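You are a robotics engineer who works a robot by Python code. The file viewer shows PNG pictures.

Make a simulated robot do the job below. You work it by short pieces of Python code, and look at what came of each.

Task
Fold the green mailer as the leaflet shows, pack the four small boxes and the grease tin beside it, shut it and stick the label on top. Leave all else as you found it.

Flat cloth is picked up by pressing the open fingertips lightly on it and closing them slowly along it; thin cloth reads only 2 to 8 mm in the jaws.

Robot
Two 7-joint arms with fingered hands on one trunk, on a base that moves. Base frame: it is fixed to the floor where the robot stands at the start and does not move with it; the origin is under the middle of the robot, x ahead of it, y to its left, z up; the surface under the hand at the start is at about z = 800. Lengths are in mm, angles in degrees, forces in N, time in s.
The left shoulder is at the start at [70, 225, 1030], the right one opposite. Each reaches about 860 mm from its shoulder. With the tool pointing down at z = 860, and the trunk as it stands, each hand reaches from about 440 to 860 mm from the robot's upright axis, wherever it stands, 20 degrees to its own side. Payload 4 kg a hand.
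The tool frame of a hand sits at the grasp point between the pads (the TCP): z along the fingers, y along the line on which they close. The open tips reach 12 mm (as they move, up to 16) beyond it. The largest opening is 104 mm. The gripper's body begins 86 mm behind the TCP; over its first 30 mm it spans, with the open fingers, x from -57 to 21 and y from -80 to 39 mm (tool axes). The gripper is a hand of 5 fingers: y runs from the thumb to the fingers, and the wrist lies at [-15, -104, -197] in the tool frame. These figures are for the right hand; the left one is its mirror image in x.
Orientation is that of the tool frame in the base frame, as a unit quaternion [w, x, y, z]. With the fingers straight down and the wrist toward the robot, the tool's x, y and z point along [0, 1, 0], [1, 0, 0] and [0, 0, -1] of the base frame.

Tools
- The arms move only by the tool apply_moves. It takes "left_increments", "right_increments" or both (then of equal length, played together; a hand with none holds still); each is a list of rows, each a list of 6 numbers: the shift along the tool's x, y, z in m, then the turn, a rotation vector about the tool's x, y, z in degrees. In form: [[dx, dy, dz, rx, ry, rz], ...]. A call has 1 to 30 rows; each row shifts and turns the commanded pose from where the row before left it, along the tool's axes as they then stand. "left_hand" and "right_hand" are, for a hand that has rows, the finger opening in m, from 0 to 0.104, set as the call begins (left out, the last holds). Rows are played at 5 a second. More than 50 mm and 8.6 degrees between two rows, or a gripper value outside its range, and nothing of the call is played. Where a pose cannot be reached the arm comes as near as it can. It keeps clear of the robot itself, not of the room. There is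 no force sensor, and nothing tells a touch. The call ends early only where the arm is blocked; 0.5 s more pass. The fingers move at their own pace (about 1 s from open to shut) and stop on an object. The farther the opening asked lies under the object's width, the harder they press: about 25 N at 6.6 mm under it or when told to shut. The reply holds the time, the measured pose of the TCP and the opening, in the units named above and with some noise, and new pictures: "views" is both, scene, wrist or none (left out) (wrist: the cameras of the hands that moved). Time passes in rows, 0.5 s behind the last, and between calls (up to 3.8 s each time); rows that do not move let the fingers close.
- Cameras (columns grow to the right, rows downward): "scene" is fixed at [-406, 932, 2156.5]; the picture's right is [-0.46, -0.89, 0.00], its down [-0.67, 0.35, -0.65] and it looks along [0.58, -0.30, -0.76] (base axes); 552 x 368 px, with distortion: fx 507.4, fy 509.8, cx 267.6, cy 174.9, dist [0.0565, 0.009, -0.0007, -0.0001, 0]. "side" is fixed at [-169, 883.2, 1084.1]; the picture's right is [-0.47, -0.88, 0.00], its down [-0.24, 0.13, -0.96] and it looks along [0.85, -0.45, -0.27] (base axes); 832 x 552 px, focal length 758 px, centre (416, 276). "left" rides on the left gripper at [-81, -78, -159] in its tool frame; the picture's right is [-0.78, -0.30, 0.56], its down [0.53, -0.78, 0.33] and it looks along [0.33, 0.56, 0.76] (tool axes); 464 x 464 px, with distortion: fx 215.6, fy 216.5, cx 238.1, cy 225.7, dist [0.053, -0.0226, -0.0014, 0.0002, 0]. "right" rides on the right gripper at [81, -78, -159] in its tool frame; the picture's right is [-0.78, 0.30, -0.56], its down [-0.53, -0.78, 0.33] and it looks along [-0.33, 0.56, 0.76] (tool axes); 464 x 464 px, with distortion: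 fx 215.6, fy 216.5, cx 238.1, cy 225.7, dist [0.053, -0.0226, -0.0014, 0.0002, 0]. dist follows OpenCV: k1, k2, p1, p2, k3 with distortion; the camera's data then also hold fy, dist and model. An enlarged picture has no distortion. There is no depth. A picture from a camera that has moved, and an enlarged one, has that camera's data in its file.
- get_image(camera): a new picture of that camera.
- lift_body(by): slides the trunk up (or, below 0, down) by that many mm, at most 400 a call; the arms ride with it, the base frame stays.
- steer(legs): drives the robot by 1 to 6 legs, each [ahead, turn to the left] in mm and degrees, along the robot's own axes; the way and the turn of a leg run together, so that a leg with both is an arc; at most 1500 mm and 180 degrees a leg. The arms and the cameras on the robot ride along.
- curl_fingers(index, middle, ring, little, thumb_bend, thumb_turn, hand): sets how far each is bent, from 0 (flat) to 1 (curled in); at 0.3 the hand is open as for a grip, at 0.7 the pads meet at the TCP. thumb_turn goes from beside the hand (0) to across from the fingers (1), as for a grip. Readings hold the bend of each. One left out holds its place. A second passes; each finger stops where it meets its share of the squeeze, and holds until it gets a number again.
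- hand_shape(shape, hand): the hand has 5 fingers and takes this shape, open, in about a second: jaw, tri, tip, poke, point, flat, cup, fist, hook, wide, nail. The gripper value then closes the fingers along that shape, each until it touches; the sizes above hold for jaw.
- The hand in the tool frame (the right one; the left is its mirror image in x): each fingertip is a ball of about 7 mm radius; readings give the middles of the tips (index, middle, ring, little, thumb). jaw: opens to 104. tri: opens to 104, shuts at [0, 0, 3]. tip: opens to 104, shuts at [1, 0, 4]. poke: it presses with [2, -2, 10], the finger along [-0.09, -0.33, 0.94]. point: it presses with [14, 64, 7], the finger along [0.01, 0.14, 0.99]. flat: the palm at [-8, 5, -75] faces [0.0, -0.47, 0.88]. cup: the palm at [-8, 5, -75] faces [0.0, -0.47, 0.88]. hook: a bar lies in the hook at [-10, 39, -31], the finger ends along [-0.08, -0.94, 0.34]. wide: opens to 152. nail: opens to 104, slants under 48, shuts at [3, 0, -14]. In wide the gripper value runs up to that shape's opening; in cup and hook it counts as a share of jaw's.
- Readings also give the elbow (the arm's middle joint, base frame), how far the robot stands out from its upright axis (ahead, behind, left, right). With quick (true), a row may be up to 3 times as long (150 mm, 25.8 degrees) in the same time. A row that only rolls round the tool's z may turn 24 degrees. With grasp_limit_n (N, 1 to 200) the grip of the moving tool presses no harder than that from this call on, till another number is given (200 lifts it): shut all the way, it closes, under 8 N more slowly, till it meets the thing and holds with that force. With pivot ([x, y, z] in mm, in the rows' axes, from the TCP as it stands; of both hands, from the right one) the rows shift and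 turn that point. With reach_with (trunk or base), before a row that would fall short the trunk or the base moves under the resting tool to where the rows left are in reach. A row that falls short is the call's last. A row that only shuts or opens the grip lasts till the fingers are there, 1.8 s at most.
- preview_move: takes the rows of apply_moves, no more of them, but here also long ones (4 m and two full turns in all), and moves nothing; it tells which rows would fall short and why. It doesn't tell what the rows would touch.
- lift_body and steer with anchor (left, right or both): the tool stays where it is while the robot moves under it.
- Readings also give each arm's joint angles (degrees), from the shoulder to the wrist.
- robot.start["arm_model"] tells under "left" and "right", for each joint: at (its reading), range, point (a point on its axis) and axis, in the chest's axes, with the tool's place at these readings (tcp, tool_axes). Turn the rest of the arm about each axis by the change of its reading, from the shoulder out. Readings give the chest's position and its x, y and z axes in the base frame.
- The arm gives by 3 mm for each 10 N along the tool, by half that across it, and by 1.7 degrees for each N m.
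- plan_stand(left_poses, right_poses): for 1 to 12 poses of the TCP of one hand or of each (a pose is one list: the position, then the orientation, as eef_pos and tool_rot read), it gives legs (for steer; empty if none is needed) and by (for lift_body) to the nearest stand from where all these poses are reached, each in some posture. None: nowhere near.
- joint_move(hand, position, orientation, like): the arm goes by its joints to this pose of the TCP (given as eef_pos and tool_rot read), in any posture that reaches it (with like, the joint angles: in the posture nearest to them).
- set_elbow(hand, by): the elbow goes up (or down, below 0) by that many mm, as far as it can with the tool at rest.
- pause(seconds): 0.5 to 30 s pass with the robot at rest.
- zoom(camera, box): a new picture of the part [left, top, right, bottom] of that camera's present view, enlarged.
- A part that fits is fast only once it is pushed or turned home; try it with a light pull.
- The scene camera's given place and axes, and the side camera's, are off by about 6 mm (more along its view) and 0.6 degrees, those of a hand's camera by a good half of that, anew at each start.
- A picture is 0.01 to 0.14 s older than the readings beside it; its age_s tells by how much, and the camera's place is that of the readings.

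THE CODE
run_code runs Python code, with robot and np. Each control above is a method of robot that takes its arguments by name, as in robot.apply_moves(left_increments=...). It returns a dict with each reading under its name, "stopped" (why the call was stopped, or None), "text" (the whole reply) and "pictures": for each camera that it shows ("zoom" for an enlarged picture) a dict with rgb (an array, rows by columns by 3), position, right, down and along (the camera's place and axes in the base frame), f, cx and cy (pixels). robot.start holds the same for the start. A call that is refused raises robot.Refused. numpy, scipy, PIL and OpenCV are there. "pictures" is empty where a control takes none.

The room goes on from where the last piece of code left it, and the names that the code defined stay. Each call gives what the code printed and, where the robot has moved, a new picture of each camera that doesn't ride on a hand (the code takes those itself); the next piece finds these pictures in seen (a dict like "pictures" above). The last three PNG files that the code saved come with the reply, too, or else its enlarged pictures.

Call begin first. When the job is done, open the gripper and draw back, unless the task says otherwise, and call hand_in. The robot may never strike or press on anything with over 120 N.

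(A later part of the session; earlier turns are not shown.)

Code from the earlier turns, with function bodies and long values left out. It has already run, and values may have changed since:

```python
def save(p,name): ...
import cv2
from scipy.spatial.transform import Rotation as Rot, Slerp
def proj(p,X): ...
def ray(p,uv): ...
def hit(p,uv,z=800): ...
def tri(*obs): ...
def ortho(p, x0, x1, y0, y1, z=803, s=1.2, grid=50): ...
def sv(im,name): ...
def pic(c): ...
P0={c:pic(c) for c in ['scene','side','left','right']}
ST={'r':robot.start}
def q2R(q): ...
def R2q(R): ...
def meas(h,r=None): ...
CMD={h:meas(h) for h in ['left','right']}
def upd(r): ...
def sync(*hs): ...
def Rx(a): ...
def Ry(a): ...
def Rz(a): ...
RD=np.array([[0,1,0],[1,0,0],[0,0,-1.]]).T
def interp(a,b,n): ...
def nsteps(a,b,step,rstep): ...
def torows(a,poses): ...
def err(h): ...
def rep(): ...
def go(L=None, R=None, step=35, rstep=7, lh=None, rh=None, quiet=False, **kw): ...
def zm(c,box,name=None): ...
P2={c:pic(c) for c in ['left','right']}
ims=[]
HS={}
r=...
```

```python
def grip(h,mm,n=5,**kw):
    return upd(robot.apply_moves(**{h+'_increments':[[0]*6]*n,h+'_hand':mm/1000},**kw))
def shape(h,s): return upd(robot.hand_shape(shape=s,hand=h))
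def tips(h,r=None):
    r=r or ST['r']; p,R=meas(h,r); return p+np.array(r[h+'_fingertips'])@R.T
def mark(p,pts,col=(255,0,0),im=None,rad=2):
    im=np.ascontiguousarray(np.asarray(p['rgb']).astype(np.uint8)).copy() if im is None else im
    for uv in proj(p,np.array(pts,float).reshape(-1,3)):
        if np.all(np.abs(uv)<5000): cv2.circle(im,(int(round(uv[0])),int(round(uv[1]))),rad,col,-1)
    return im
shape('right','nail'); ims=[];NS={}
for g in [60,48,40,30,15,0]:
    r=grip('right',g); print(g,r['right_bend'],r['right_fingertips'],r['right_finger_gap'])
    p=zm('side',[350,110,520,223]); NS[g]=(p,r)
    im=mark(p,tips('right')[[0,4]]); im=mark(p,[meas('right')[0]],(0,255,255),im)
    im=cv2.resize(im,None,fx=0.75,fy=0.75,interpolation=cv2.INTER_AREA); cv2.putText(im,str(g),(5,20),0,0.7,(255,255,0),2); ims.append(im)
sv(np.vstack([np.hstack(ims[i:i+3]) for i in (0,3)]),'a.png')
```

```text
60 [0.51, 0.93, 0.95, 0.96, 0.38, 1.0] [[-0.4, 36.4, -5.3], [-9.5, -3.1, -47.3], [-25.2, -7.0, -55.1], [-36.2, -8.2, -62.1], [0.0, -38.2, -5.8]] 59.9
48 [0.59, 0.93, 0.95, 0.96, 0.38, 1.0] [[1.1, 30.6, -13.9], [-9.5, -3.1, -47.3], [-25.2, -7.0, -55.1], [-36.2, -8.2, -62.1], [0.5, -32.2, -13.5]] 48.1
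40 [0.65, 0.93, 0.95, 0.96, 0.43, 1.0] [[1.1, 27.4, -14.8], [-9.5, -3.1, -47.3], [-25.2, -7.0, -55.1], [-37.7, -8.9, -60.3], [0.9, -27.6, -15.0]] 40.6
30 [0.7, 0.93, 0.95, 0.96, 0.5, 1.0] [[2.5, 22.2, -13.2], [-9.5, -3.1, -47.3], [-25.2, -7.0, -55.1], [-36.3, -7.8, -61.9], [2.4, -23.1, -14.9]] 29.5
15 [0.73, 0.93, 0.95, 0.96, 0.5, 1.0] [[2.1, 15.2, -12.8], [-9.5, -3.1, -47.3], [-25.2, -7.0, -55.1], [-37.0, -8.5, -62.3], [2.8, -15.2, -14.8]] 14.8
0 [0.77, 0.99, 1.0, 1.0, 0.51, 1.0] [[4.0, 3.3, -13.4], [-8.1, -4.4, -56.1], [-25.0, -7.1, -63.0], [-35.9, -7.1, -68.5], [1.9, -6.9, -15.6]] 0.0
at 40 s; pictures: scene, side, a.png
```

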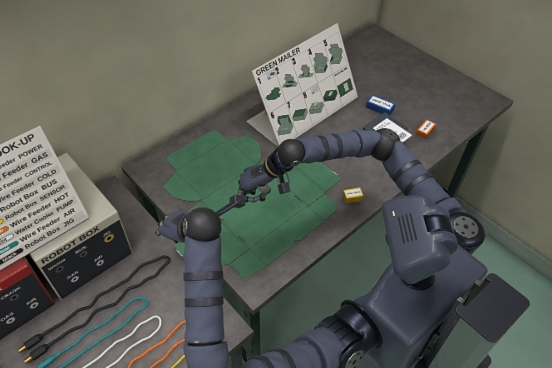

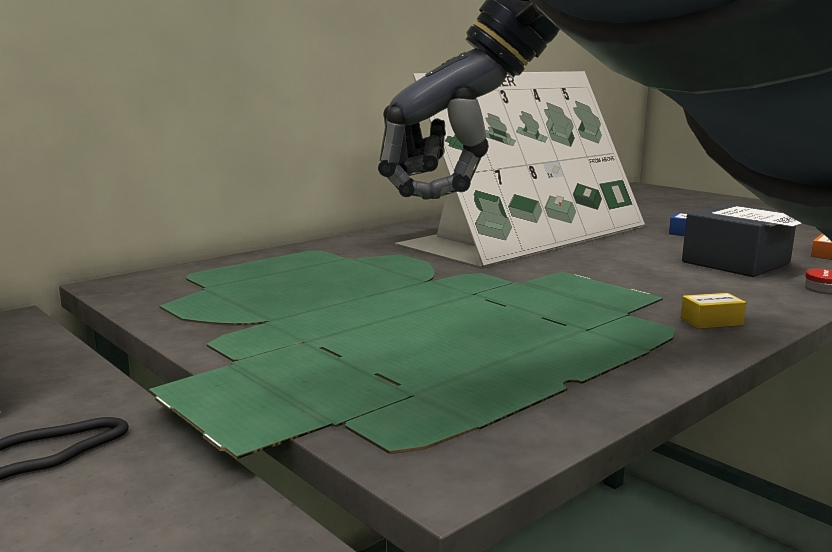

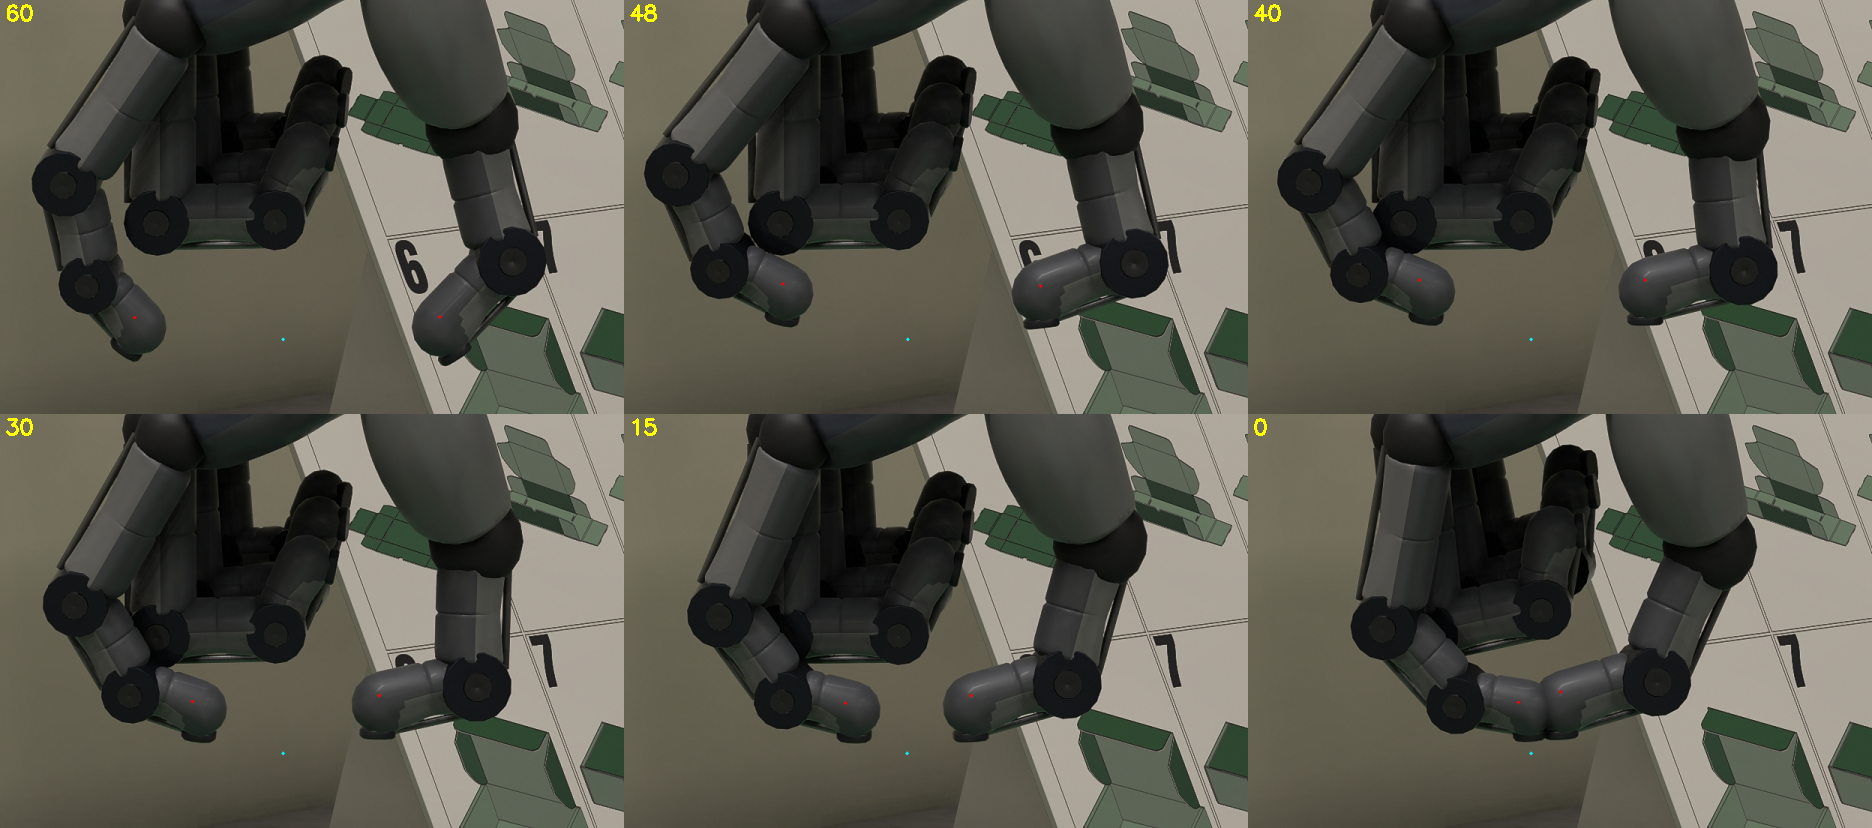

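```python
TO=np.array([485.,500,800]); TR=Rz(13.7)
def W(p): return TO+np.asarray(p,float)@TR.T
def Tt(P): return (np.asarray(P,float)-TO)@TR
def ori(yaw=0,pitch=0,roll=0):
    # table frame; yaw about z; pitch>0 swings the fingers forward (toward tool +y); roll about the tool's y
    return Rz(yaw)@RD@Rx(-pitch)@Ry(roll)
def P(p,R,off=(0,0,0)):
    # pose that puts tool-frame point off at table point p
    return (W(np.asarray(p,float)-R@np.asarray(off,float)),TR@R)
def orthoT(p,x0,x1,y0,y1,z=3,s=1.2,grid=50):
    q=dict(p); q['position']=Tt(p['position'])
    for k in ('right','down','along'): q[k]=np.asarray(p[k])@TR
    return ortho(q,x0,x1,y0,y1,z,s,grid)
shape('right','point'); shape('left','point')
CAL=[]
def grab(*cs):
    for c in cs:
        p=pic(c); p['cam']=c; p['pose']=meas(c) if c in('left','right') else None; CAL.append(p)
go(L=P([-120,300,260],ori(0)),R=P([-60,-260,220],ori(0)),quiet=True); grab('left','right','side','scene')
go(L=P([0,160,200],ori(-30)),R=P([0,-160,200],ori(30)),quiet=True); grab('left','right')
go(L=P([100,120,220],ori(-60,10)),R=P([60,-140,180],ori(-10,-10)),quiet=True); grab('left','right')
go(L=P([0,200,160],ori(10,-10)),R=P([100,-80,240],ori(60,10)),quiet=True); grab('left','right')
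go(L=P([-120,250,250],ori(-20,15)),R=P([-120,-200,250],ori(20,15))); grab('left','right')
hc=[p for p in CAL if p['pose'] is not None]
ims=[orthoT(p,-220,470,-340,340,s=0.65,grid=100) for p in hc]
sv(np.vstack([np.hstack(ims[0::2]),np.hstack(ims[1::2])]),'a.png')
```

```text
time_s: 50.2
left_eef_pos: [530.8, 645.6, 1015.9]
left_tool_rot: [0.067, 0.905, 0.419, 0.028]
left_finger_gap: 95.8
left_shape: point
left_bend: [0.29, 1.0, 1.0, 1.0, 0.99, 0.87]
left_fingertips: [[-14.1, 62.6, 0.0], [9.8, -7.7, -57.3], [24.8, -9.0, -62.9], [36.6, -10.1, -66.2], [-17.8, 31.0, -27.6]]
left_joint angles: [-65.7, 146.8, 76.1, 63.9, 128.6, -57.7, -28.4]
left_elbow: [144.9, 810.2, 1141.1]
left hand out of reach, approached as far as the arm can: row 5 (row 5: joint 1, 2 at its end (1 is at the shoulder); short by 5.0 mm and 1.0 degrees)
right_eef_pos: [568.3, 372.5, 983.1]
right_tool_rot: [-0.05, 0.637, 0.767, -0.054]
right_finger_gap: 0.0
right_shape: point
right_bend: [0.29, 1.
left pos [ 530.8  645.6 1015.9] err [-22.9   5.3  -4.1] rot [0.9 1.4 6. ] gap 95.8 elb [144.9, 810.2, 1141.1] q [-65.7, 146.8, 76.1, 63.9, 128.6, -57.7, -28.4]
right pos [568.3 372.5 983.1] err [-8.2 -5.7  3.1] rot [ 0.6 -1.5  6.8] gap 0.0 elb [344.8, 90.4, 1099.8] q [103.3, 27.4, -81.6, 74.5, 76.0, -88.4, 49.1]
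left pos [ 308.6  712.3 1050.6] err [-0.6 -2.2  0.6] rot [ 0.2  0.2 -0.1] gap 95.8 elb [-92.5, 906.1, 1131.4] q [-23.2, 107.9, 53.9, 123.5, 94.2, -58.8, 33.5]
right pos [ 414.9  277.2 1052.1] err [-0.9 -0.1  2.1] rot [ 0.  -0.2 -0.2] gap 0.0 elb [252.7, -88.9, 1074.6] q [102.9, 63.3, -64.3, 125.7, 80.5, -79.0, 44.8]
at 56 s; pictures: scene, side
```

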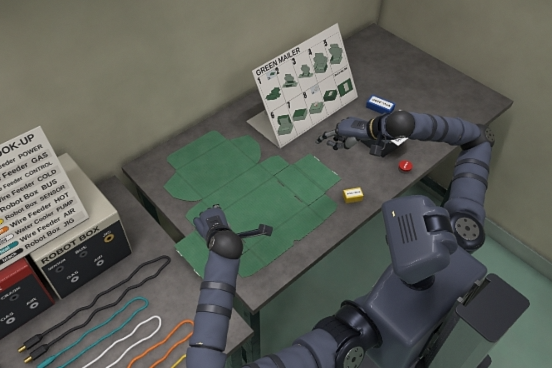

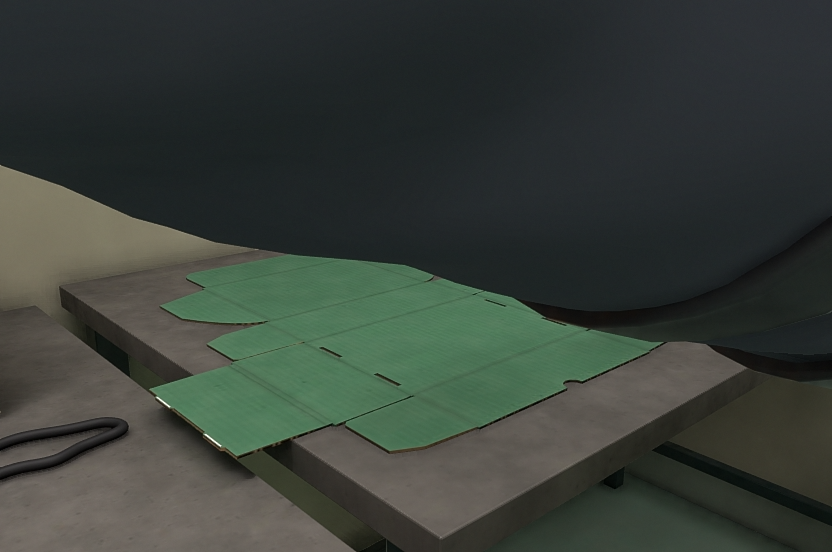

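```python
from scipy.optimize import least_squares
AM=robot.start['arm_model']
def rod(a,t):
    K=np.array([[0,-a[2],a[1]],[a[2],0,-a[0]],[-a[1],a[0],0]]); return np.eye(3)+np.sin(t)*K+(1-np.cos(t))*K@K
KM={h:dict(at=np.array(m['at']),pt=np.array(m['point']),ax=np.array(m['axis'])/np.linalg.norm(m['axis'],axis=1)[:,None],tcp=np.array(m['tcp']),R=Rot.from_matrix(np.array(m['tool_axes']).T).as_matrix(),rg=np.array(m['range'])) for h,m in AM.items()}
def chest(r=None):
    r=r or ST['r']; return np.array(r['chest position']),np.array(r['chest axes']).T
def fk(h,q,ch=None):
    m=KM[h]; c,C=ch or chest(); R=C.copy(); t=c.copy(); pts=[];axs=[]
    for i in range(7):
        pts.append(R@m['pt'][i]+t); axs.append(R@m['ax'][i])
        Ri=rod(m['ax'][i],np.radians(q[i]-m['at'][i])); t=t+R@(m['pt'][i]-Ri@m['pt'][i]); R=R@Ri
    return R@m['tcp']+t,R@m['R'],np.array(pts),np.array(axs)
def ik(h,pose,q0,ch=None,it=60,mar=2):
    q=np.array(q0,float); rg=KM[h]['rg']
    for k in range(it):
        p,R,pts,axs=fk(h,q,ch)
        e=np.r_[pose[0]-p,200*Rot.from_matrix(pose[1]@R.T).as_rotvec()]
        if np.linalg.norm(e)<0.3: break
        J=np.vstack([np.cross(axs,p-pts).T,200*axs.T])
        free=np.ones(7,bool)
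        for _ in range(3):
            Jf=J*free; dq=Jf.T@np.linalg.solve(Jf@Jf.T+100*np.eye(6),e)
            b=((q<=rg[:,0]+mar+1e-6)&(dq<0))|((q>=rg[:,1]-mar-1e-6)&(dq>0))
            if not b.any(): break
            free&=~b
        dq=np.degrees(dq); dq*=min(1,15/max(1e-9,np.abs(dq).max()))
        q=np.clip(q+dq,rg[:,0]+mar,rg[:,1]-mar)
    return q,float(np.linalg.norm(e))
for h in ['left','right']:
    p,R,pts,_=fk(h,ST['r'][h+'_joint angles']); print(p,meas(h)[0],pts[3])
tp=P([-120,200,250],ori(-20,15)); print(ik('left',tp,ST['r']['right_joint angles']))
print(R.T@(pts[5]-p),R.T@_[6])
sv(np.vstack([np.hstack(ims[0:6:2]),np.hstack(ims[1:6:2])]),'a.png')
```

```text
[ 308.6  712.8 1052. ] [ 308.6  712.3 1050.6] [ -93.2  903.7 1131.6]
[ 414.4  279.  1052.7] [ 414.9  277.2 1052.1] [ 248.8  -89.7 1073.8]
(array([102.2,  65.9, -64. , 125.9,  81.3, -78.2,  43. ]), 0.2881104729313628)
[ -15.  -104.4 -197.3] [0.  0.6 0.8]
at 56 s; pictures: a.png
```

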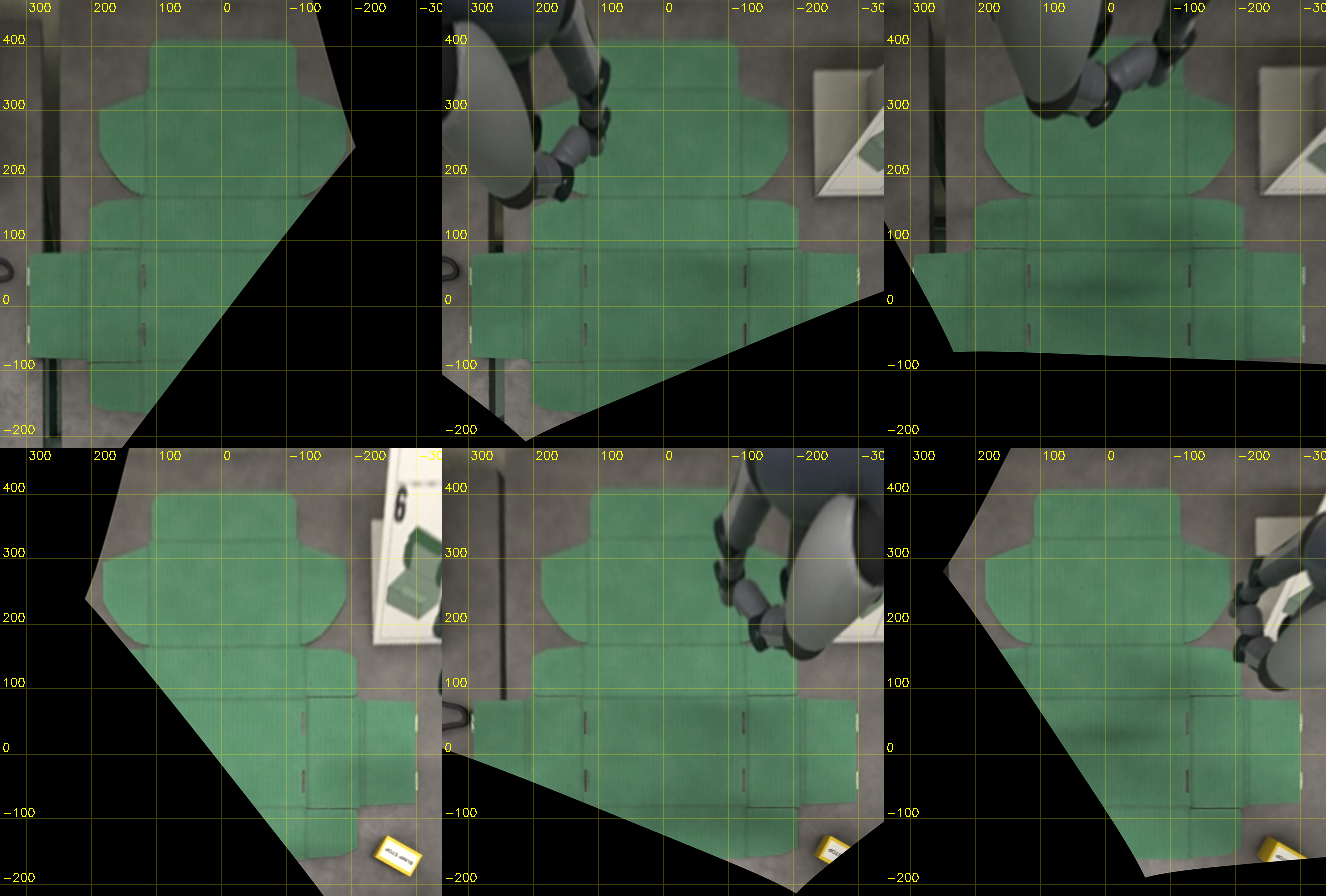

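```python
def jm(h,pose,like=None):
    kw={} if like is None else dict(like=[float(v) for v in like])
    r=upd(robot.joint_move(hand=h,position=[float(v) for v in pose[0]],orientation=R2q(pose[1]),**kw)); CMD[h]=(np.array(pose[0]),np.array(pose[1])); rep(); return r
jm('left',P([-100,200,250],ori(-20,15)),[102,62,-64,122,81,-78,43])
go(L=P([-90,120,250],ori(-30,0)),R=P([-90,-120,250],ori(30,0)),quiet=True); grab('left','right')
go(L=P([60,100,200],ori(-60,10)),R=P([-60,-200,200],ori(0,-10))); grab('left','right','side')
go(L=P([-60,200,200],ori(0,-10)),R=P([60,-100,200],ori(60,10))); grab('left','right','side')
print(len(CAL),[p['cam'] for p in CAL])
sv(orthoT(CAL[-1],-200,440,-320,320,s=1.5,grid=0),'a.png')
```

```text
left pos [ 338.9  670.4 1050.2] err [-1.6 -0.2  0.2] rot [0.1 0.3 0.1] gap 95.8 elb [10.9, 906.7, 1065.4] q [98.4, 63.7, -61.8, 122.8, 79.0, -78.5, 41.2]
right pos [ 414.9  278.7 1049.9] err [-0.9  1.4 -0.1] rot [ 0.1 -0.1 -0. ] gap 0.0 elb [248.3, -91.5, 1072.3] q [101.5, 63.6, -63.8, 126.3, 79.7, -78.7, 45.0]
left pos [517.7 611.8 999.4] err [-1.9  0.4 -0.6] rot [ 0.   0.2 -0. ] gap 95.8 elb [169.4, 810.8, 1036.8] q [89.9, 31.2, -60.9, 69.8, 97.2, -73.6, -22.0]
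right pos [ 474.1  290.1 1000.6] err [ 0.  -1.4  0.6] rot [ 0.2 -0.   0.1] gap 0.0 elb [307.3, -10.7, 1094.0] q [104.1, 45.7, -75.4, 100.9, 82.4, -96.5, 53.4]
left pos [378.9 680.6 999.1] err [-0.4  0.5 -0.9] rot [ 0.1 -0.2  0.2] gap 95.8 elb [98.6, 865.5, 1080.9] q [100.8, 47.2, -71.9, 102.1, 80.2, -98.3, 52.8]
right pos [ 569.4  417.1 1001.7] err [2.4 0.  1.7] rot [0.2 0.1 0. ] gap 0.0 elb [351.4, 77.3, 1046.3] q [91.1, 29.5, -63.2, 68.2, 98.2, -71.9, -22.3]
20 ['left', 'right', 'side', 'scene', 'left', 'right', 'left', 'right', 'left', 'right', 'left', 'right', 'left', 'right', 'left', 'right', 'side', 'left', 'right', 'side']
at 67 s; pictures: scene, side, a.png
```

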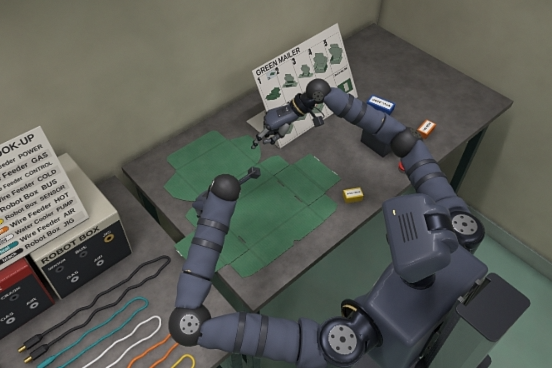

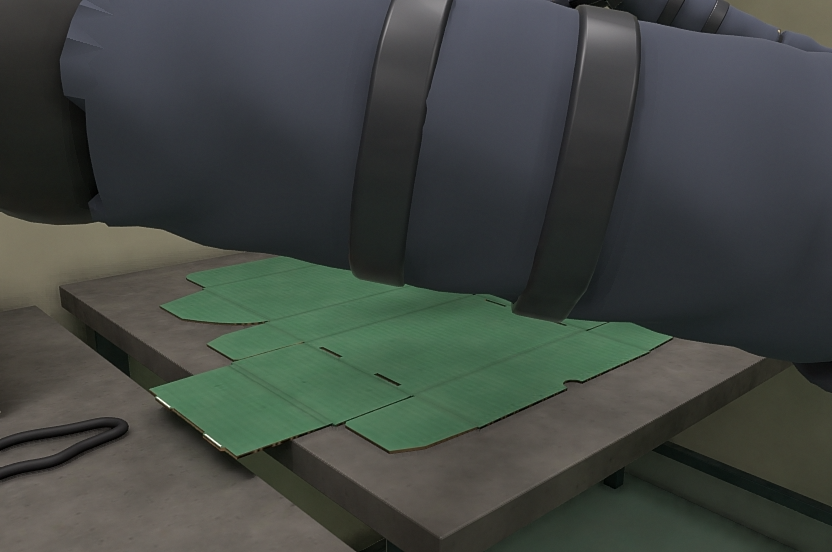

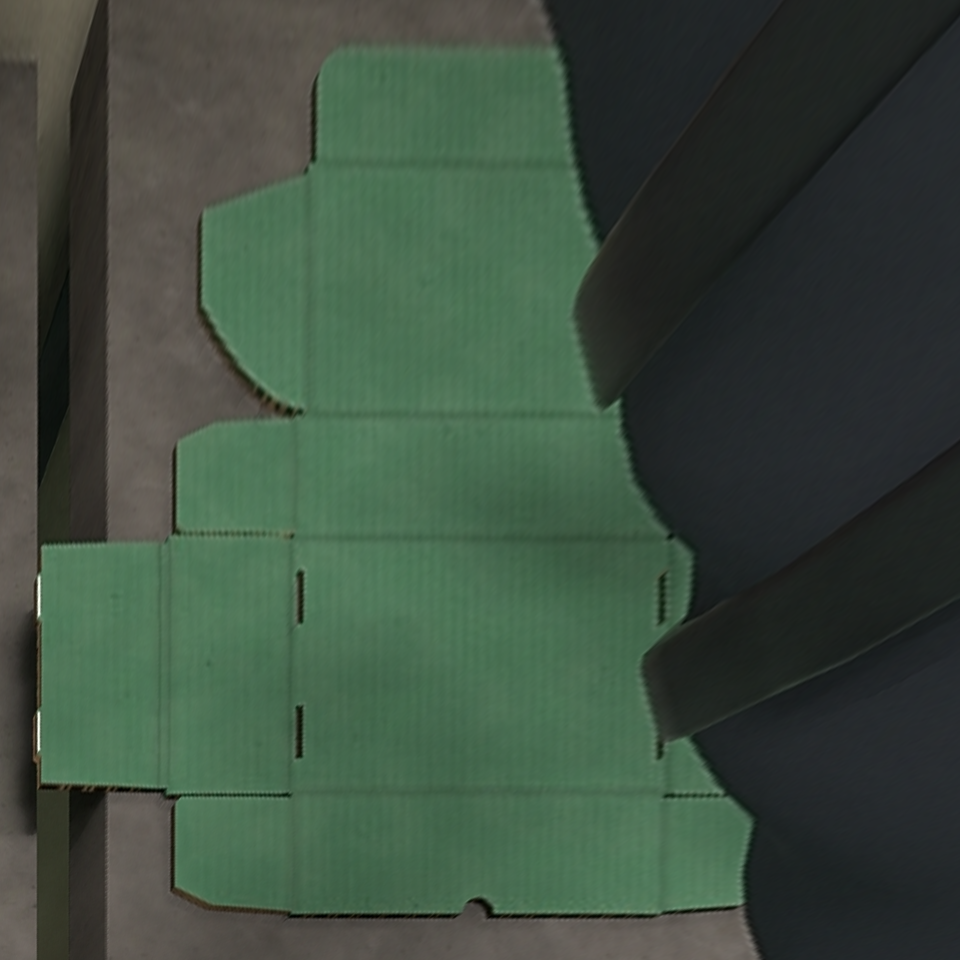

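```python
FE=np.array([[45,120],[-45,120],[45,-120],[-45,-120],[-163,0],[405,108],[405,-108],[325,113],[325,-113],[297,185],[297,-185],[167,122],[167,-122],[85,203],[85,-203],[-85,203],[-85,-203],[81,295],[81,-295],[-81,295],[-81,-295],[-152,198],[-152,-198],[155,198],[155,-198]],float)
def patch(p,c,hw,s=2):
    im=orthoT(p,c[0]-hw,c[0]+hw,c[1]-hw,c[1]+hw,s=s,grid=0).astype(np.float32)
    ok=(im.sum(-1)>0).all()
    g=im[...,1]-0.5*(im[...,0]+im[...,2])+0.3*im.mean(-1)
    return cv2.GaussianBlur(g,(0,0),1.5),ok
P0['side']['cam']='side';P0['side']['pose']=None;P0['scene']['cam']='scene';P0['scene']['pose']=None
VIEWS=[p for p in CAL if p['pose'] is not None]+[P0['side'],CAL[3]]
OBS=[]
for fi,c in enumerate(FE):
    big=[patch(p,c,30) for p in VIEWS]; sm=[patch(p,c,20) for p in VIEWS]
    M=np.zeros((len(VIEWS),)*2); L={}
    for i in range(len(VIEWS)):
        for j in range(len(VIEWS)):
            if sm[i][1] and big[j][1]:
                res=cv2.matchTemplate(big[j][0],sm[i][0],cv2.TM_CCOEFF_NORMED); _,mx,_,loc=cv2.minMaxLoc(res)
                if 0<loc[0]<res.shape[1]-1 and 0<loc[1]<res.shape[0]-1: M[i,j]=mx; L[i,j]=loc
    th=0.93 if fi>3 else 0.75
    i=np.argmax((np.where(M>th,M,0)).sum(1))
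    for j in range(len(VIEWS)):
        if M[i,j]>th:
            loc=L[i,j]; X=[c[0]-(loc[1]-20)/2,c[1]-(loc[0]-20)/2,3]
            OBS.append((fi,j,proj(VIEWS[j],W(X))))
print(len(OBS),np.bincount([o[0] for o in OBS]),np.bincount([o[1] for o in OBS]))
CN=['left','right','side','scene']
def corr(p,cam,x):
    q=dict(p); A=np.array([p['right'],p['down'],p['along']]).T
    q['position']=np.asarray(p['position'])+A@x[:3]; A=A@Rot.from_rotvec(np.radians(x[3:6])).as_matrix()
    q['right'],q['down'],q['along']=A.T; return q
def res(x):
    cs={c:x[6*i:6*i+6] for i,c in enumerate(CN)}; z=x[24]; F=x[25:].reshape(-1,2)
    V=[corr(p,p['cam'],cs[p['cam']]) for p in VIEWS]; out=[]
    for fi,j,uv in OBS:
        out+=list((proj(V[j],W([F[fi,0],F[fi,1],z]))-uv)/0.6)
    for i,c in enumerate(CN):
        k=0.55 if i<2 else 1; out+=list(cs[c][:3]/(5*k))+list(cs[c][3:]/(0.5*k))
    out+=list((F-FE).ravel()/30)+[(z-3)/5]
    return np.array(out)
sol=least_squares(res,np.r_[np.zeros(24),3,FE.ravel()],loss='soft_l1')
np.set_printoptions(precision=2); print(sol.x[:24].reshape(4,6),sol.x[24],np.median(np.abs(sol.fun[:2*len(OBS)]))*0.6); np.set_printoptions(precision=1)
CC={c:sol.x[6*i:6*i+6] for i,c in enumerate(CN)}
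VC=[corr(p,p['cam'],CC[p['cam']]) for p in VIEWS]
st=np.array([orthoT(p,-200,440,-320,320,z=sol.x[24],s=1.8,grid=0) for p in VC[:-2]]).astype(float)
st[st.sum(-1)==0]=np.nan
med=np.nan_to_num(np.nanpercentile(st,65,axis=0)).astype(np.uint8); sv(med,'a.png')
```

```text
277 [14 12 14 11  3 13 12 11 12 14 13 14 13 13 13  9  9 10 10 10  8  7  6 13 13] [14 14 19 18 13 14 11 15 19 21 17 18 17 12 12 18 25]
[[ 1.54 -1.24 -0.66 -0.08  0.03 -0.09]
 [ 0.16  1.59 -5.61  0.02  0.03  0.09]
 [-0.81 -7.21 -3.3  -0.22  0.07 -0.3 ]
 [ 0.   -0.    0.   -0.   -0.   -0.  ]] 5.962184695250789 0.2464038993509874
at 67 s; pictures: a.png
```

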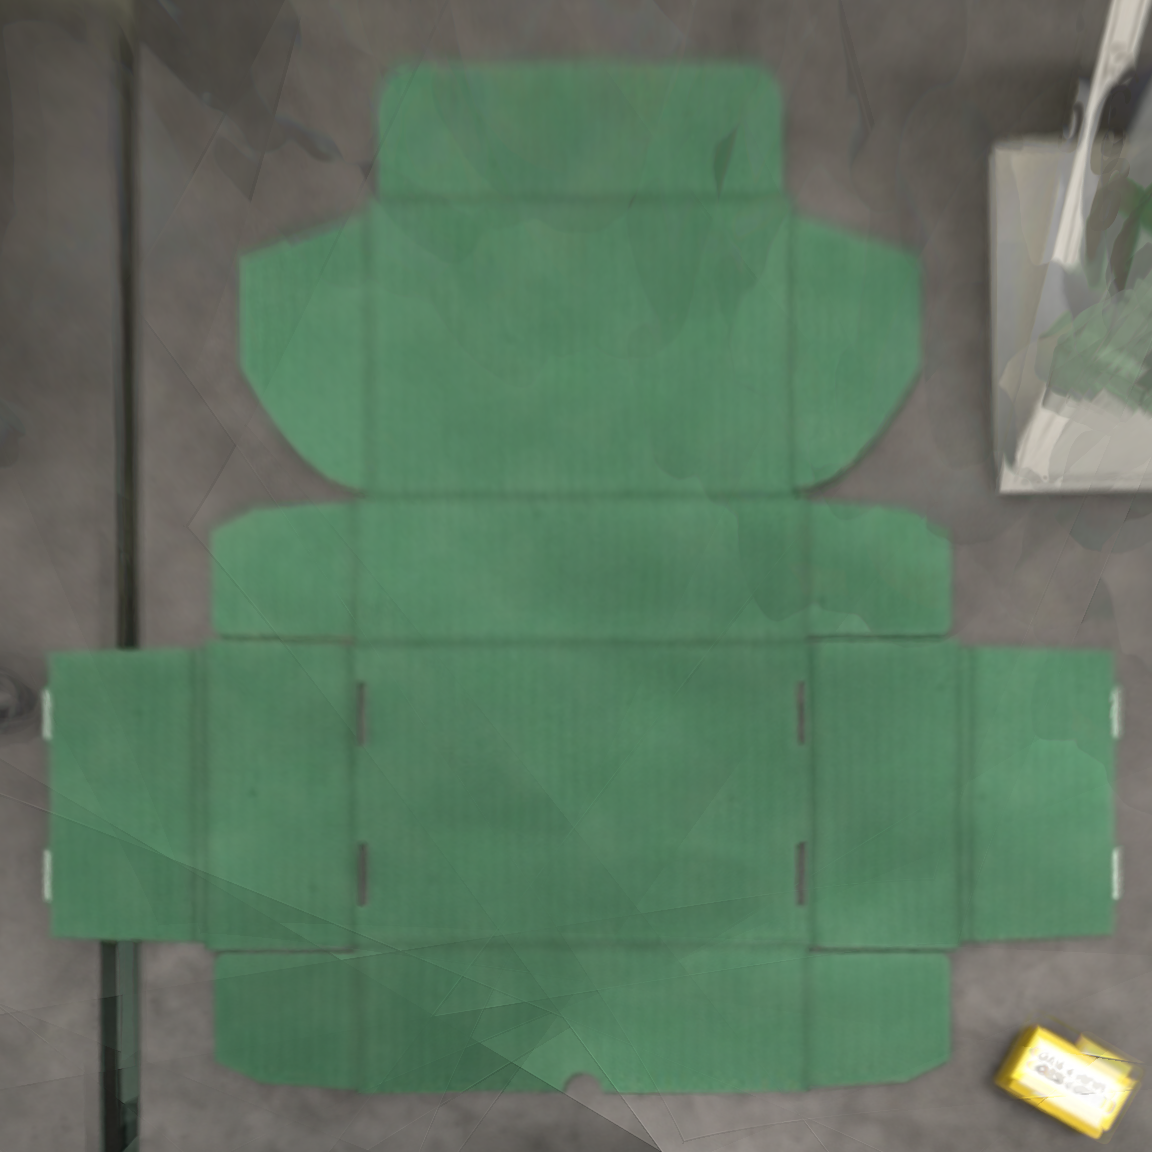

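```python
def pic(c):
    p=robot.get_image(camera=c)['pictures'][c]; return corr(p,c,CC[c])
def zm(c,box,name=None):
    p=robot.zoom(camera=c,box=[int(b) for b in box])['pictures']['zoom']
    if name: save(p,name)
    return corr(p,c,CC[c])
upd(robot.lift_body(by=130)); upd(robot.steer(legs=[[60,0]])); sync(); print(ST['r']['robot x, y, heading'],Tt(ST['r']['chest position']))
def tipoff(h,i=0): return np.array(ST['r'][h+'_fingertips'][i])
oL=tipoff('left'); RL=ori(-60,10)
pv=robot.preview_move(left_increments=torows(CMD['left'],[P([10,50,60],RL,oL)])); print(pv)
go(R=P([-150,-150,200],ori(10,0)),L=P([10,50,150],RL,oL))
go(L=P([10,50,22],RL,oL))
for z in [18,16,14,13,12,11,10,9,8,7,6]:
    go(L=P([10,50,z],RL,oL),quiet=True); print(z,Tt(tips('left')[0]),err('left')[0],tipoff('left'))
```

```text
[-35.0, 366.7, 13.3] [-531.4   -5.3  361.5]
{'stopped': None, 'text': 'every row is in reach\nleft fingertips at the last pose, as now bent (base frame): [[482.0, 550.0, 862.0], [444.0, 623.0, 907.0], [453.0, 636.0, 912.0], [461.0, 645.0, 914.0], [454.0, 573.0, 883.0]]', 'every row is in reach': '', 'left fingertips at the last pose, as now bent (base frame)': [[482.0, 550.0, 862.0], [444.0, 623.0, 907.0], [453.0, 636.0, 912.0], [461.0, 645.0, 914.0], [454.0, 573.0, 883.0]], 'pictures': {}}
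time_s: 72.6
left_eef_pos: [448.4, 605.3, 939.0]
left_tool_rot: [0.085, 0.923, 0.374, 0.037]
left_finger_gap: 95.8
left_shape: point
left_bend: [0.29, 1.0, 1.0, 1.0, 0.99, 0.87]
left_fingertips: [[-14.1, 62.6, 0.0], [9.8, -7.7, -57.3], [24.8, -9.0, -62.9], [36.6, -10.1, -66.2], [-17.8, 31.0, -27.6]]
left_joint angles: [68.9, 54.6, -72.1, 110.7, 84.2, -47.4, -7.6]
left_elbow: [114.0, 899.7, 1097.3]
right_eef_pos: [386.9, 326.5, 1009.4]
right_tool_rot: [0.002, 0.529, 0.849, 0.004]
right_finger_gap: 0.0
right_shape: point
right_bend: [0.29, 1.0, 1.0, 1.0, 0.99, 0.87]
right_fingertips: [[14.1, 62.9, 0.6], [-9.7, -7.6, -57.6], [-25.2, -9.0, -63.5], [-37.2, -10.0, -67.6], [17.2, 30.7, -27.0]]
righ
left pos [448.4 605.3 939. ] err [-2.1  0.  -0.1] rot [-0.3 -0.6  0.4] gap 95.8 elb [114.0, 899.7, 1097.3] q [68.9, 54.6, -72.1, 110.7, 84.2, -47.4, -7.6]
right pos [ 386.9  326.5 1009.4] err [12.1  7.8  9.4] rot [ 0.3 -0.4  2.4] gap 0.0 elb [348.7, -37.8, 1159.9] q [87.3, 54.4, -76.0, 144.0, 62.2, -88.9, 74.9]
left pos [450.6 604.  813.3] err [ 0.1 -1.3  2.2] rot [ 0.3  0.5 -0.3] gap 95.8 elb [114.9, 885.5, 1042.8] q [58.2, 50.8, -78.3, 101.9, 79.3, -35.6, -15.5]
right pos [ 386.4  325.5 1009.1] err [-0.5 -1.  -0.3] rot [-0.  -0.   0.1] gap 0.0 elb [345.5, -35.5, 1157.7] q [87.6, 54.3, -75.7, 143.8, 62.9, -89.0, 74.7]
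18 [ 9.1 48.9 20.8] [-0.5 -1.1  3.4] [-14.1  62.6   0. ]
16 [ 9.3 49.1 17.4] [-0.3 -0.9  2. ] [-14.1  62.6   0. ]
14 [10.  49.8 15.8] [0.2 0.  2.4] [-14.1  62.6   0. ]
13 [ 8.8 49.6 14.1] [-0.9 -0.5  1.7] [-14.1  62.6   0. ]
12 [ 9.2 49.9 12.7] [-0.6 -0.1  1.3] [-14.1  62.6   0. ]
11 [ 8.8 48.8 11.3] [-0.7 -1.3  0.9] [-14.1  62.6   0. ]
10 [ 8.9 48.8 11.1] [-0.6 -1.3  1.7] [-14.1  62.6   0. ]
9 [ 9.5 49.3 10.5] [-0.2 -0.6  2.1] [-14.1  62.6   0. ]
8 [ 9.4 49.7  9.3] [-0.4 -0.3  1.7] [-14.1  62.6   0. ]
7 [ 8.4 48.4  7.2] [-1.3 -1.9  0.7] [-14.1  62.6   0. ]
6 [ 8.4 48.7  7.2] [-1.2 -1.6  1.5] [-14.1  62.6   0. ]
at 80 s; pictures: scene, side
```

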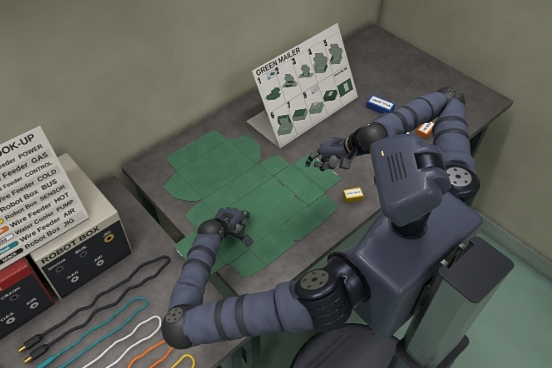

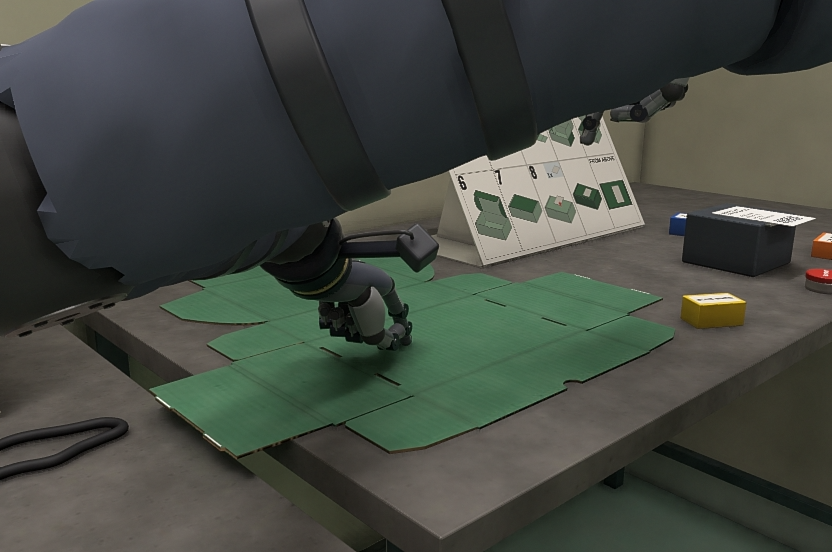

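```python
def zat(c,pT,hw,name=None,asp=1.0):
    p=pic(c); uv=proj(p,W(pT)); H,Wd=p['rgb'].shape[:2]
    hh=hw*H/Wd
    u=np.clip(uv[0],hw,Wd-hw); v=np.clip(uv[1],hh,H-hh)
    return zm(c,[u-hw,v-hh,u+hw,v+hh],name)
zat('side',[10,50,10],70,'a.png')
for z in [5,4,3,2,1,0,-1]:
    go(L=P([10,50,z],RL,oL),quiet=True); print(z,Tt(tips('left')[0]),err('left'),tipoff('left'))
zat('side',[10,50,10],70,'b.png')
```

```text
5 [10.5 47.8  8. ] (array([-0.4, -1.1,  1.9]), array([-0.2,  0.4, -0.1])) [-13.7  64.4  -0.9]
4 [ 9.5 48.1  7.3] (array([-1.4, -1.1,  2.2]), array([-0.2,  0.4, -0.1])) [-13.7  64.4  -0.9]
3 [ 8.7 48.7  8.1] (array([-2.3, -0.7,  3.7]), array([-0.3,  0.2, -0.1])) [-13.7  64.4  -0.9]
2 [ 7.7 49.5  6.9] (array([-1.8, -0.8,  4.9]), array([-0.3,  0. , -0.2])) [-14.3  62.6   0.2]
1 [ 9.1 48.6  6.9] (array([-0.2, -1.4,  5.5]), array([-0.5, -0.2, -0.2])) [-14.3  62.6   0.2]
0 [ 8.9 48.7  7.3] (array([-0.5, -1.5,  6.8]), array([-0.7, -0.2, -0.1])) [-14.3  62.6   0.2]
-1 [ 9.7 49.3  7.4] (array([ 0. , -1.1,  6.1]), array([-0.6, -0.3, -0.1])) [-13.9  62.8  -1.6]
at 84 s; pictures: scene, side, a.png, b.png
```

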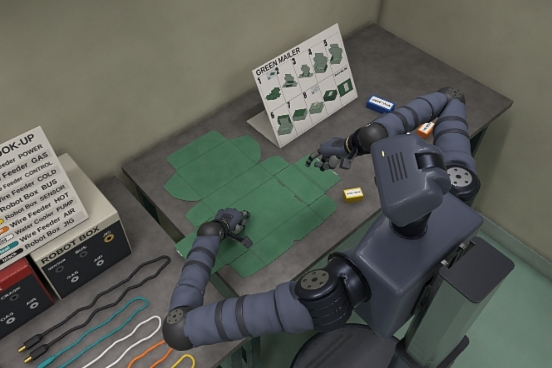

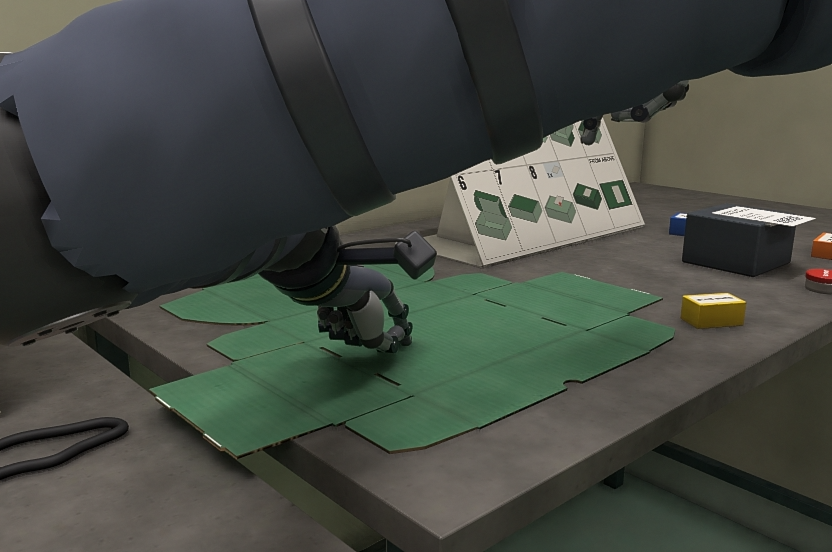

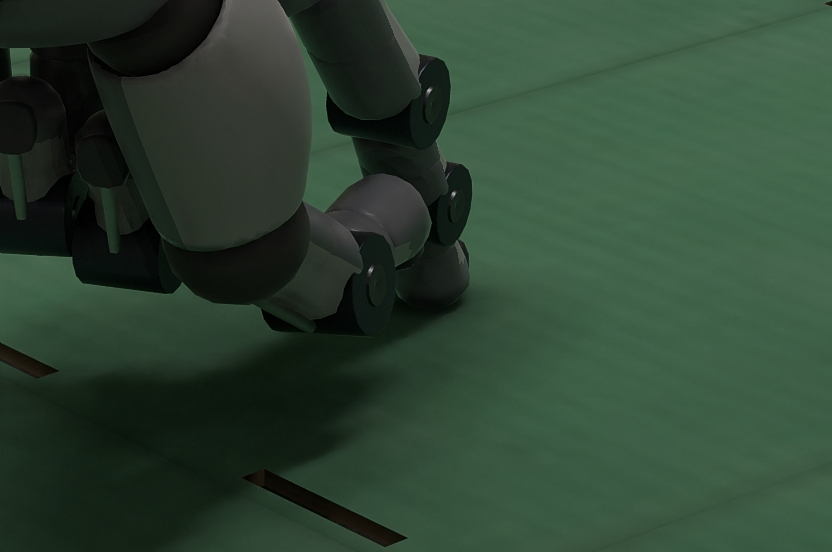

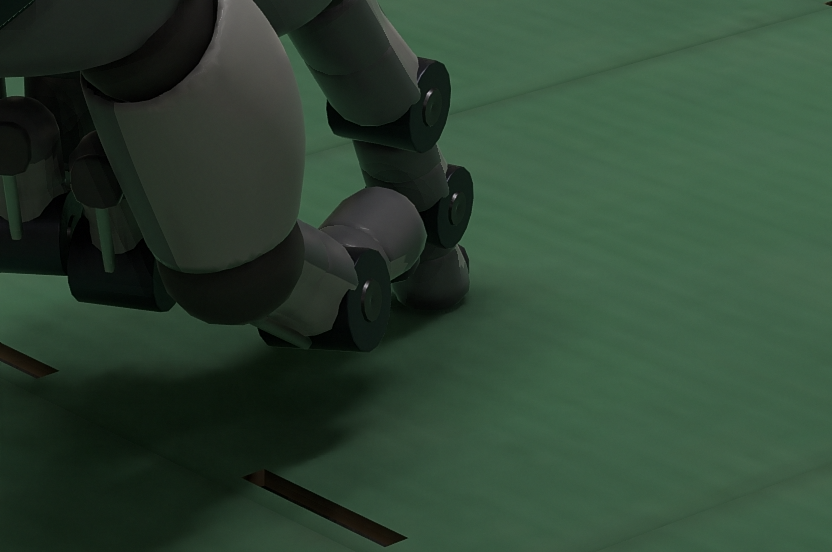

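```python
go(L=P([10,50,2],RL,oL),quiet=True)
# add scene observations with a wider search
ref=VIEWS[10]; j=len(VIEWS)-1
Fs=sol.x[25:].reshape(-1,2)
for fi,c in enumerate(Fs):
    if fi<5: continue
    best=(0,None)
    b,ok=patch(VIEWS[j],c,50)
    for v in VC[:-2]:
        im=orthoT(v,c[0]-22,c[0]+22,c[1]-22,c[1]+22,z=sol.x[24],s=2,grid=0).astype(np.float32)
        if not (im.sum(-1)>0).all(): continue
        g=cv2.GaussianBlur(im[...,1]-0.5*(im[...,0]+im[...,2])+0.3*im.mean(-1),(0,0),2)
        _,mx,_,loc=cv2.minMaxLoc(cv2.matchTemplate(b,g,cv2.TM_CCOEFF_NORMED))
        if mx>best[0]: best=(mx,loc)
    if best[0]>0.95: OBS.append((fi,j,proj(VIEWS[j],W([c[0]-(best[1][1]-56)/2,c[1]-(best[1][0]-56)/2,3]))))
def res2(x): return np.r_[res(x),(x[24]-0.8)/0.02]
sol2=least_squares(res2,sol.x,loss='soft_l1')
np.set_printoptions(precision=2); print(sol2.x[:24].reshape(4,6),sol2.x[24],np.median(np.abs(sol2.fun[:2*len(OBS)]))*0.6,np.bincount([o[1] for o in OBS])); np.set_printoptions(precision=1)
CC1=CC; CC={c:sol2.x[6*i:6*i+6] for i,c in enumerate(CN)}
ims=[]
for c,h,hw in [('side','left',70),('left','left',45),('right','right',45),('right','left',39)]:
    tp=tips(h)[[0,4]]
    p=zat(c,Tt(tp.mean(0)),hw); im=mark(p,tp)
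    ims.append(cv2.resize(im[:,140:692] if c=='side' else im,(464,464)))
sv(np.vstack([np.hstack(ims[:2]),np.hstack(ims[2:])]),'a.png')
print(sol2.x[25:].reshape(-1,2)[:4])
```

```text
[[ 3.9  -0.16  2.83 -0.22  0.15 -0.08]
 [-2.57  2.93 -1.96 -0.07 -0.06  0.08]
 [-0.25 -2.18 -1.97 -0.23  0.07 -0.3 ]
 [ 0.56  1.8   2.02 -0.61 -0.08  0.1 ]] 0.8038436551320798 0.2656253328675575 [14 14 19 18 13 14 11 15 19 21 17 18 17 12 12 18 25 16]
[[  42.2  118.6]
 [ -47.2  118.3]
 [  42.7 -120.5]
 [ -48.5 -118.4]]
at 84 s; pictures: scene, side, a.png
```

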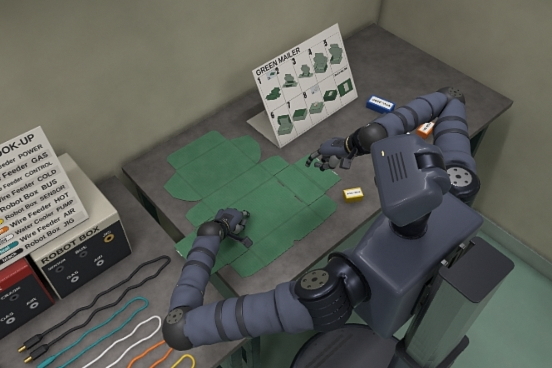

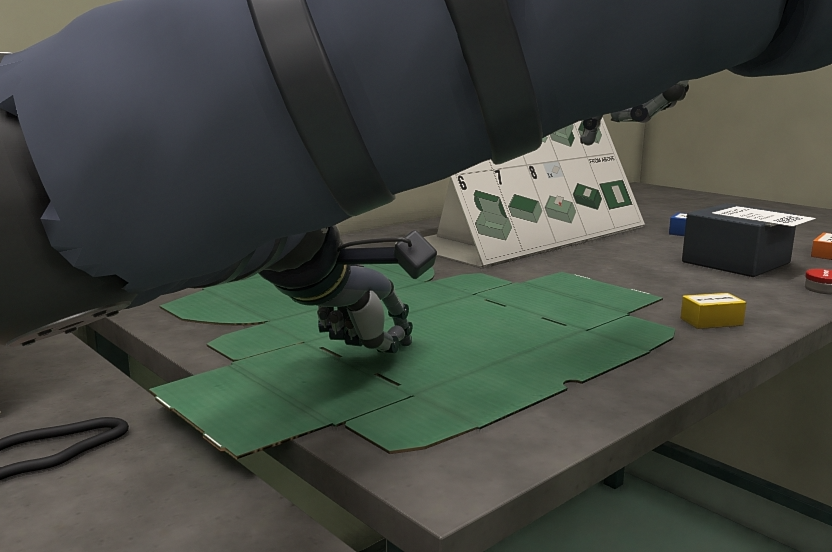

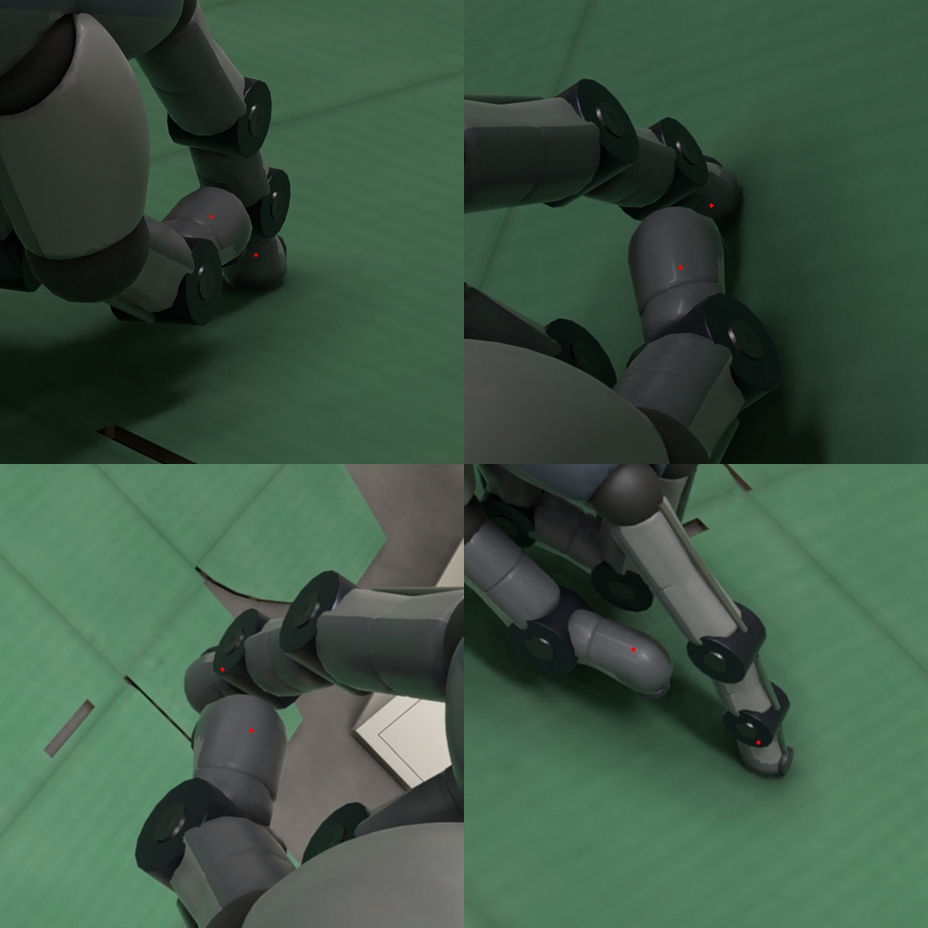

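```python
CC={c:CC[c]+(CC1[c]-CC[c])*(0.3 if c!='scene' else 0) for c in CN}
def curl(h,**kw): return upd(robot.curl_fingers(hand=h,**kw))
go(R=P([-120,-90,130],ori(0,0)),quiet=True)
shape('right','nail'); grip('right',46); r=curl('right',index=0.05,middle=0.05,ring=0.05,little=0.05); print(r['right_fingertips'])
oT=tipoff('right',4); RR=ori(0,0)
go(R=P([-186,-55,60],RR,oT),quiet=True)
go(R=P([-186,-55,16],RR,oT))
for z in [13,11,10,9,8,7,6,5]:
    go(R=P([-186,-55,z],RR,oT),quiet=True); print(z,Tt(tips('right')[4]),err('right')[0],tipoff('right',4))
zat('side',[-175,-55,10],70,'a.png'); zat('right',[-175,-55,10],50,'b.png')
```

```text
[[8.0, 55.7, -7.2], [-9.9, 7.9, -21.7], [-27.2, 1.6, -29.8], [-38.4, -0.6, -39.7], [1.5, -30.2, -13.2]]
left pos [448.9 603.6 796.7] err [-1.6 -1.7  5.6] rot [-0.5 -0.  -0.1] gap 96.2 elb [115.5, 882.8, 1043.0] q [57.1, 50.2, -80.3, 99.7, 80.4, -31.8, -18.0]
right pos [345.2 407.4 803.5] err [-1.8 -0.8  0.7] rot [ 0.4 -0.8 -0.1] gap 106.8 elb [381.4, 88.3, 1030.9] q [64.9, 28.8, -103.4, 130.6, 20.2, -96.0, 104.6]
13 [-188.5  -54.7   14.8] [-2.2 -0.2  2.5] [  1.5 -30.2 -13.2]
11 [-188.8  -55.8   13. ] [-2.2 -1.3  2.8] [  1.5 -30.2 -13.2]
10 [-189.4  -55.2   14.2] [-2.8 -0.8  5.2] [  1.5 -30.2 -13.2]
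9 [-188.6  -55.5   12.9] [-2.1 -1.   4.7] [  1.5 -30.2 -13.2]
8 [-189.5  -54.4   12.5] [-3.  -0.2  5.8] [  1.5 -30.2 -13.2]
7 [-187.6  -56.     8.8] [-1.1 -1.3  2.2] [  1.5 -30.2 -13.2]
6 [-188.3  -54.6    8.2] [-2.  -0.1  2.9] [  1.5 -30.2 -13.2]
5 [-188.7  -54.8    8.8] [-1.8  0.2  2.1] [  1.2 -31.2 -14.9]
at 98 s; pictures: scene, side, a.png, b.png
```

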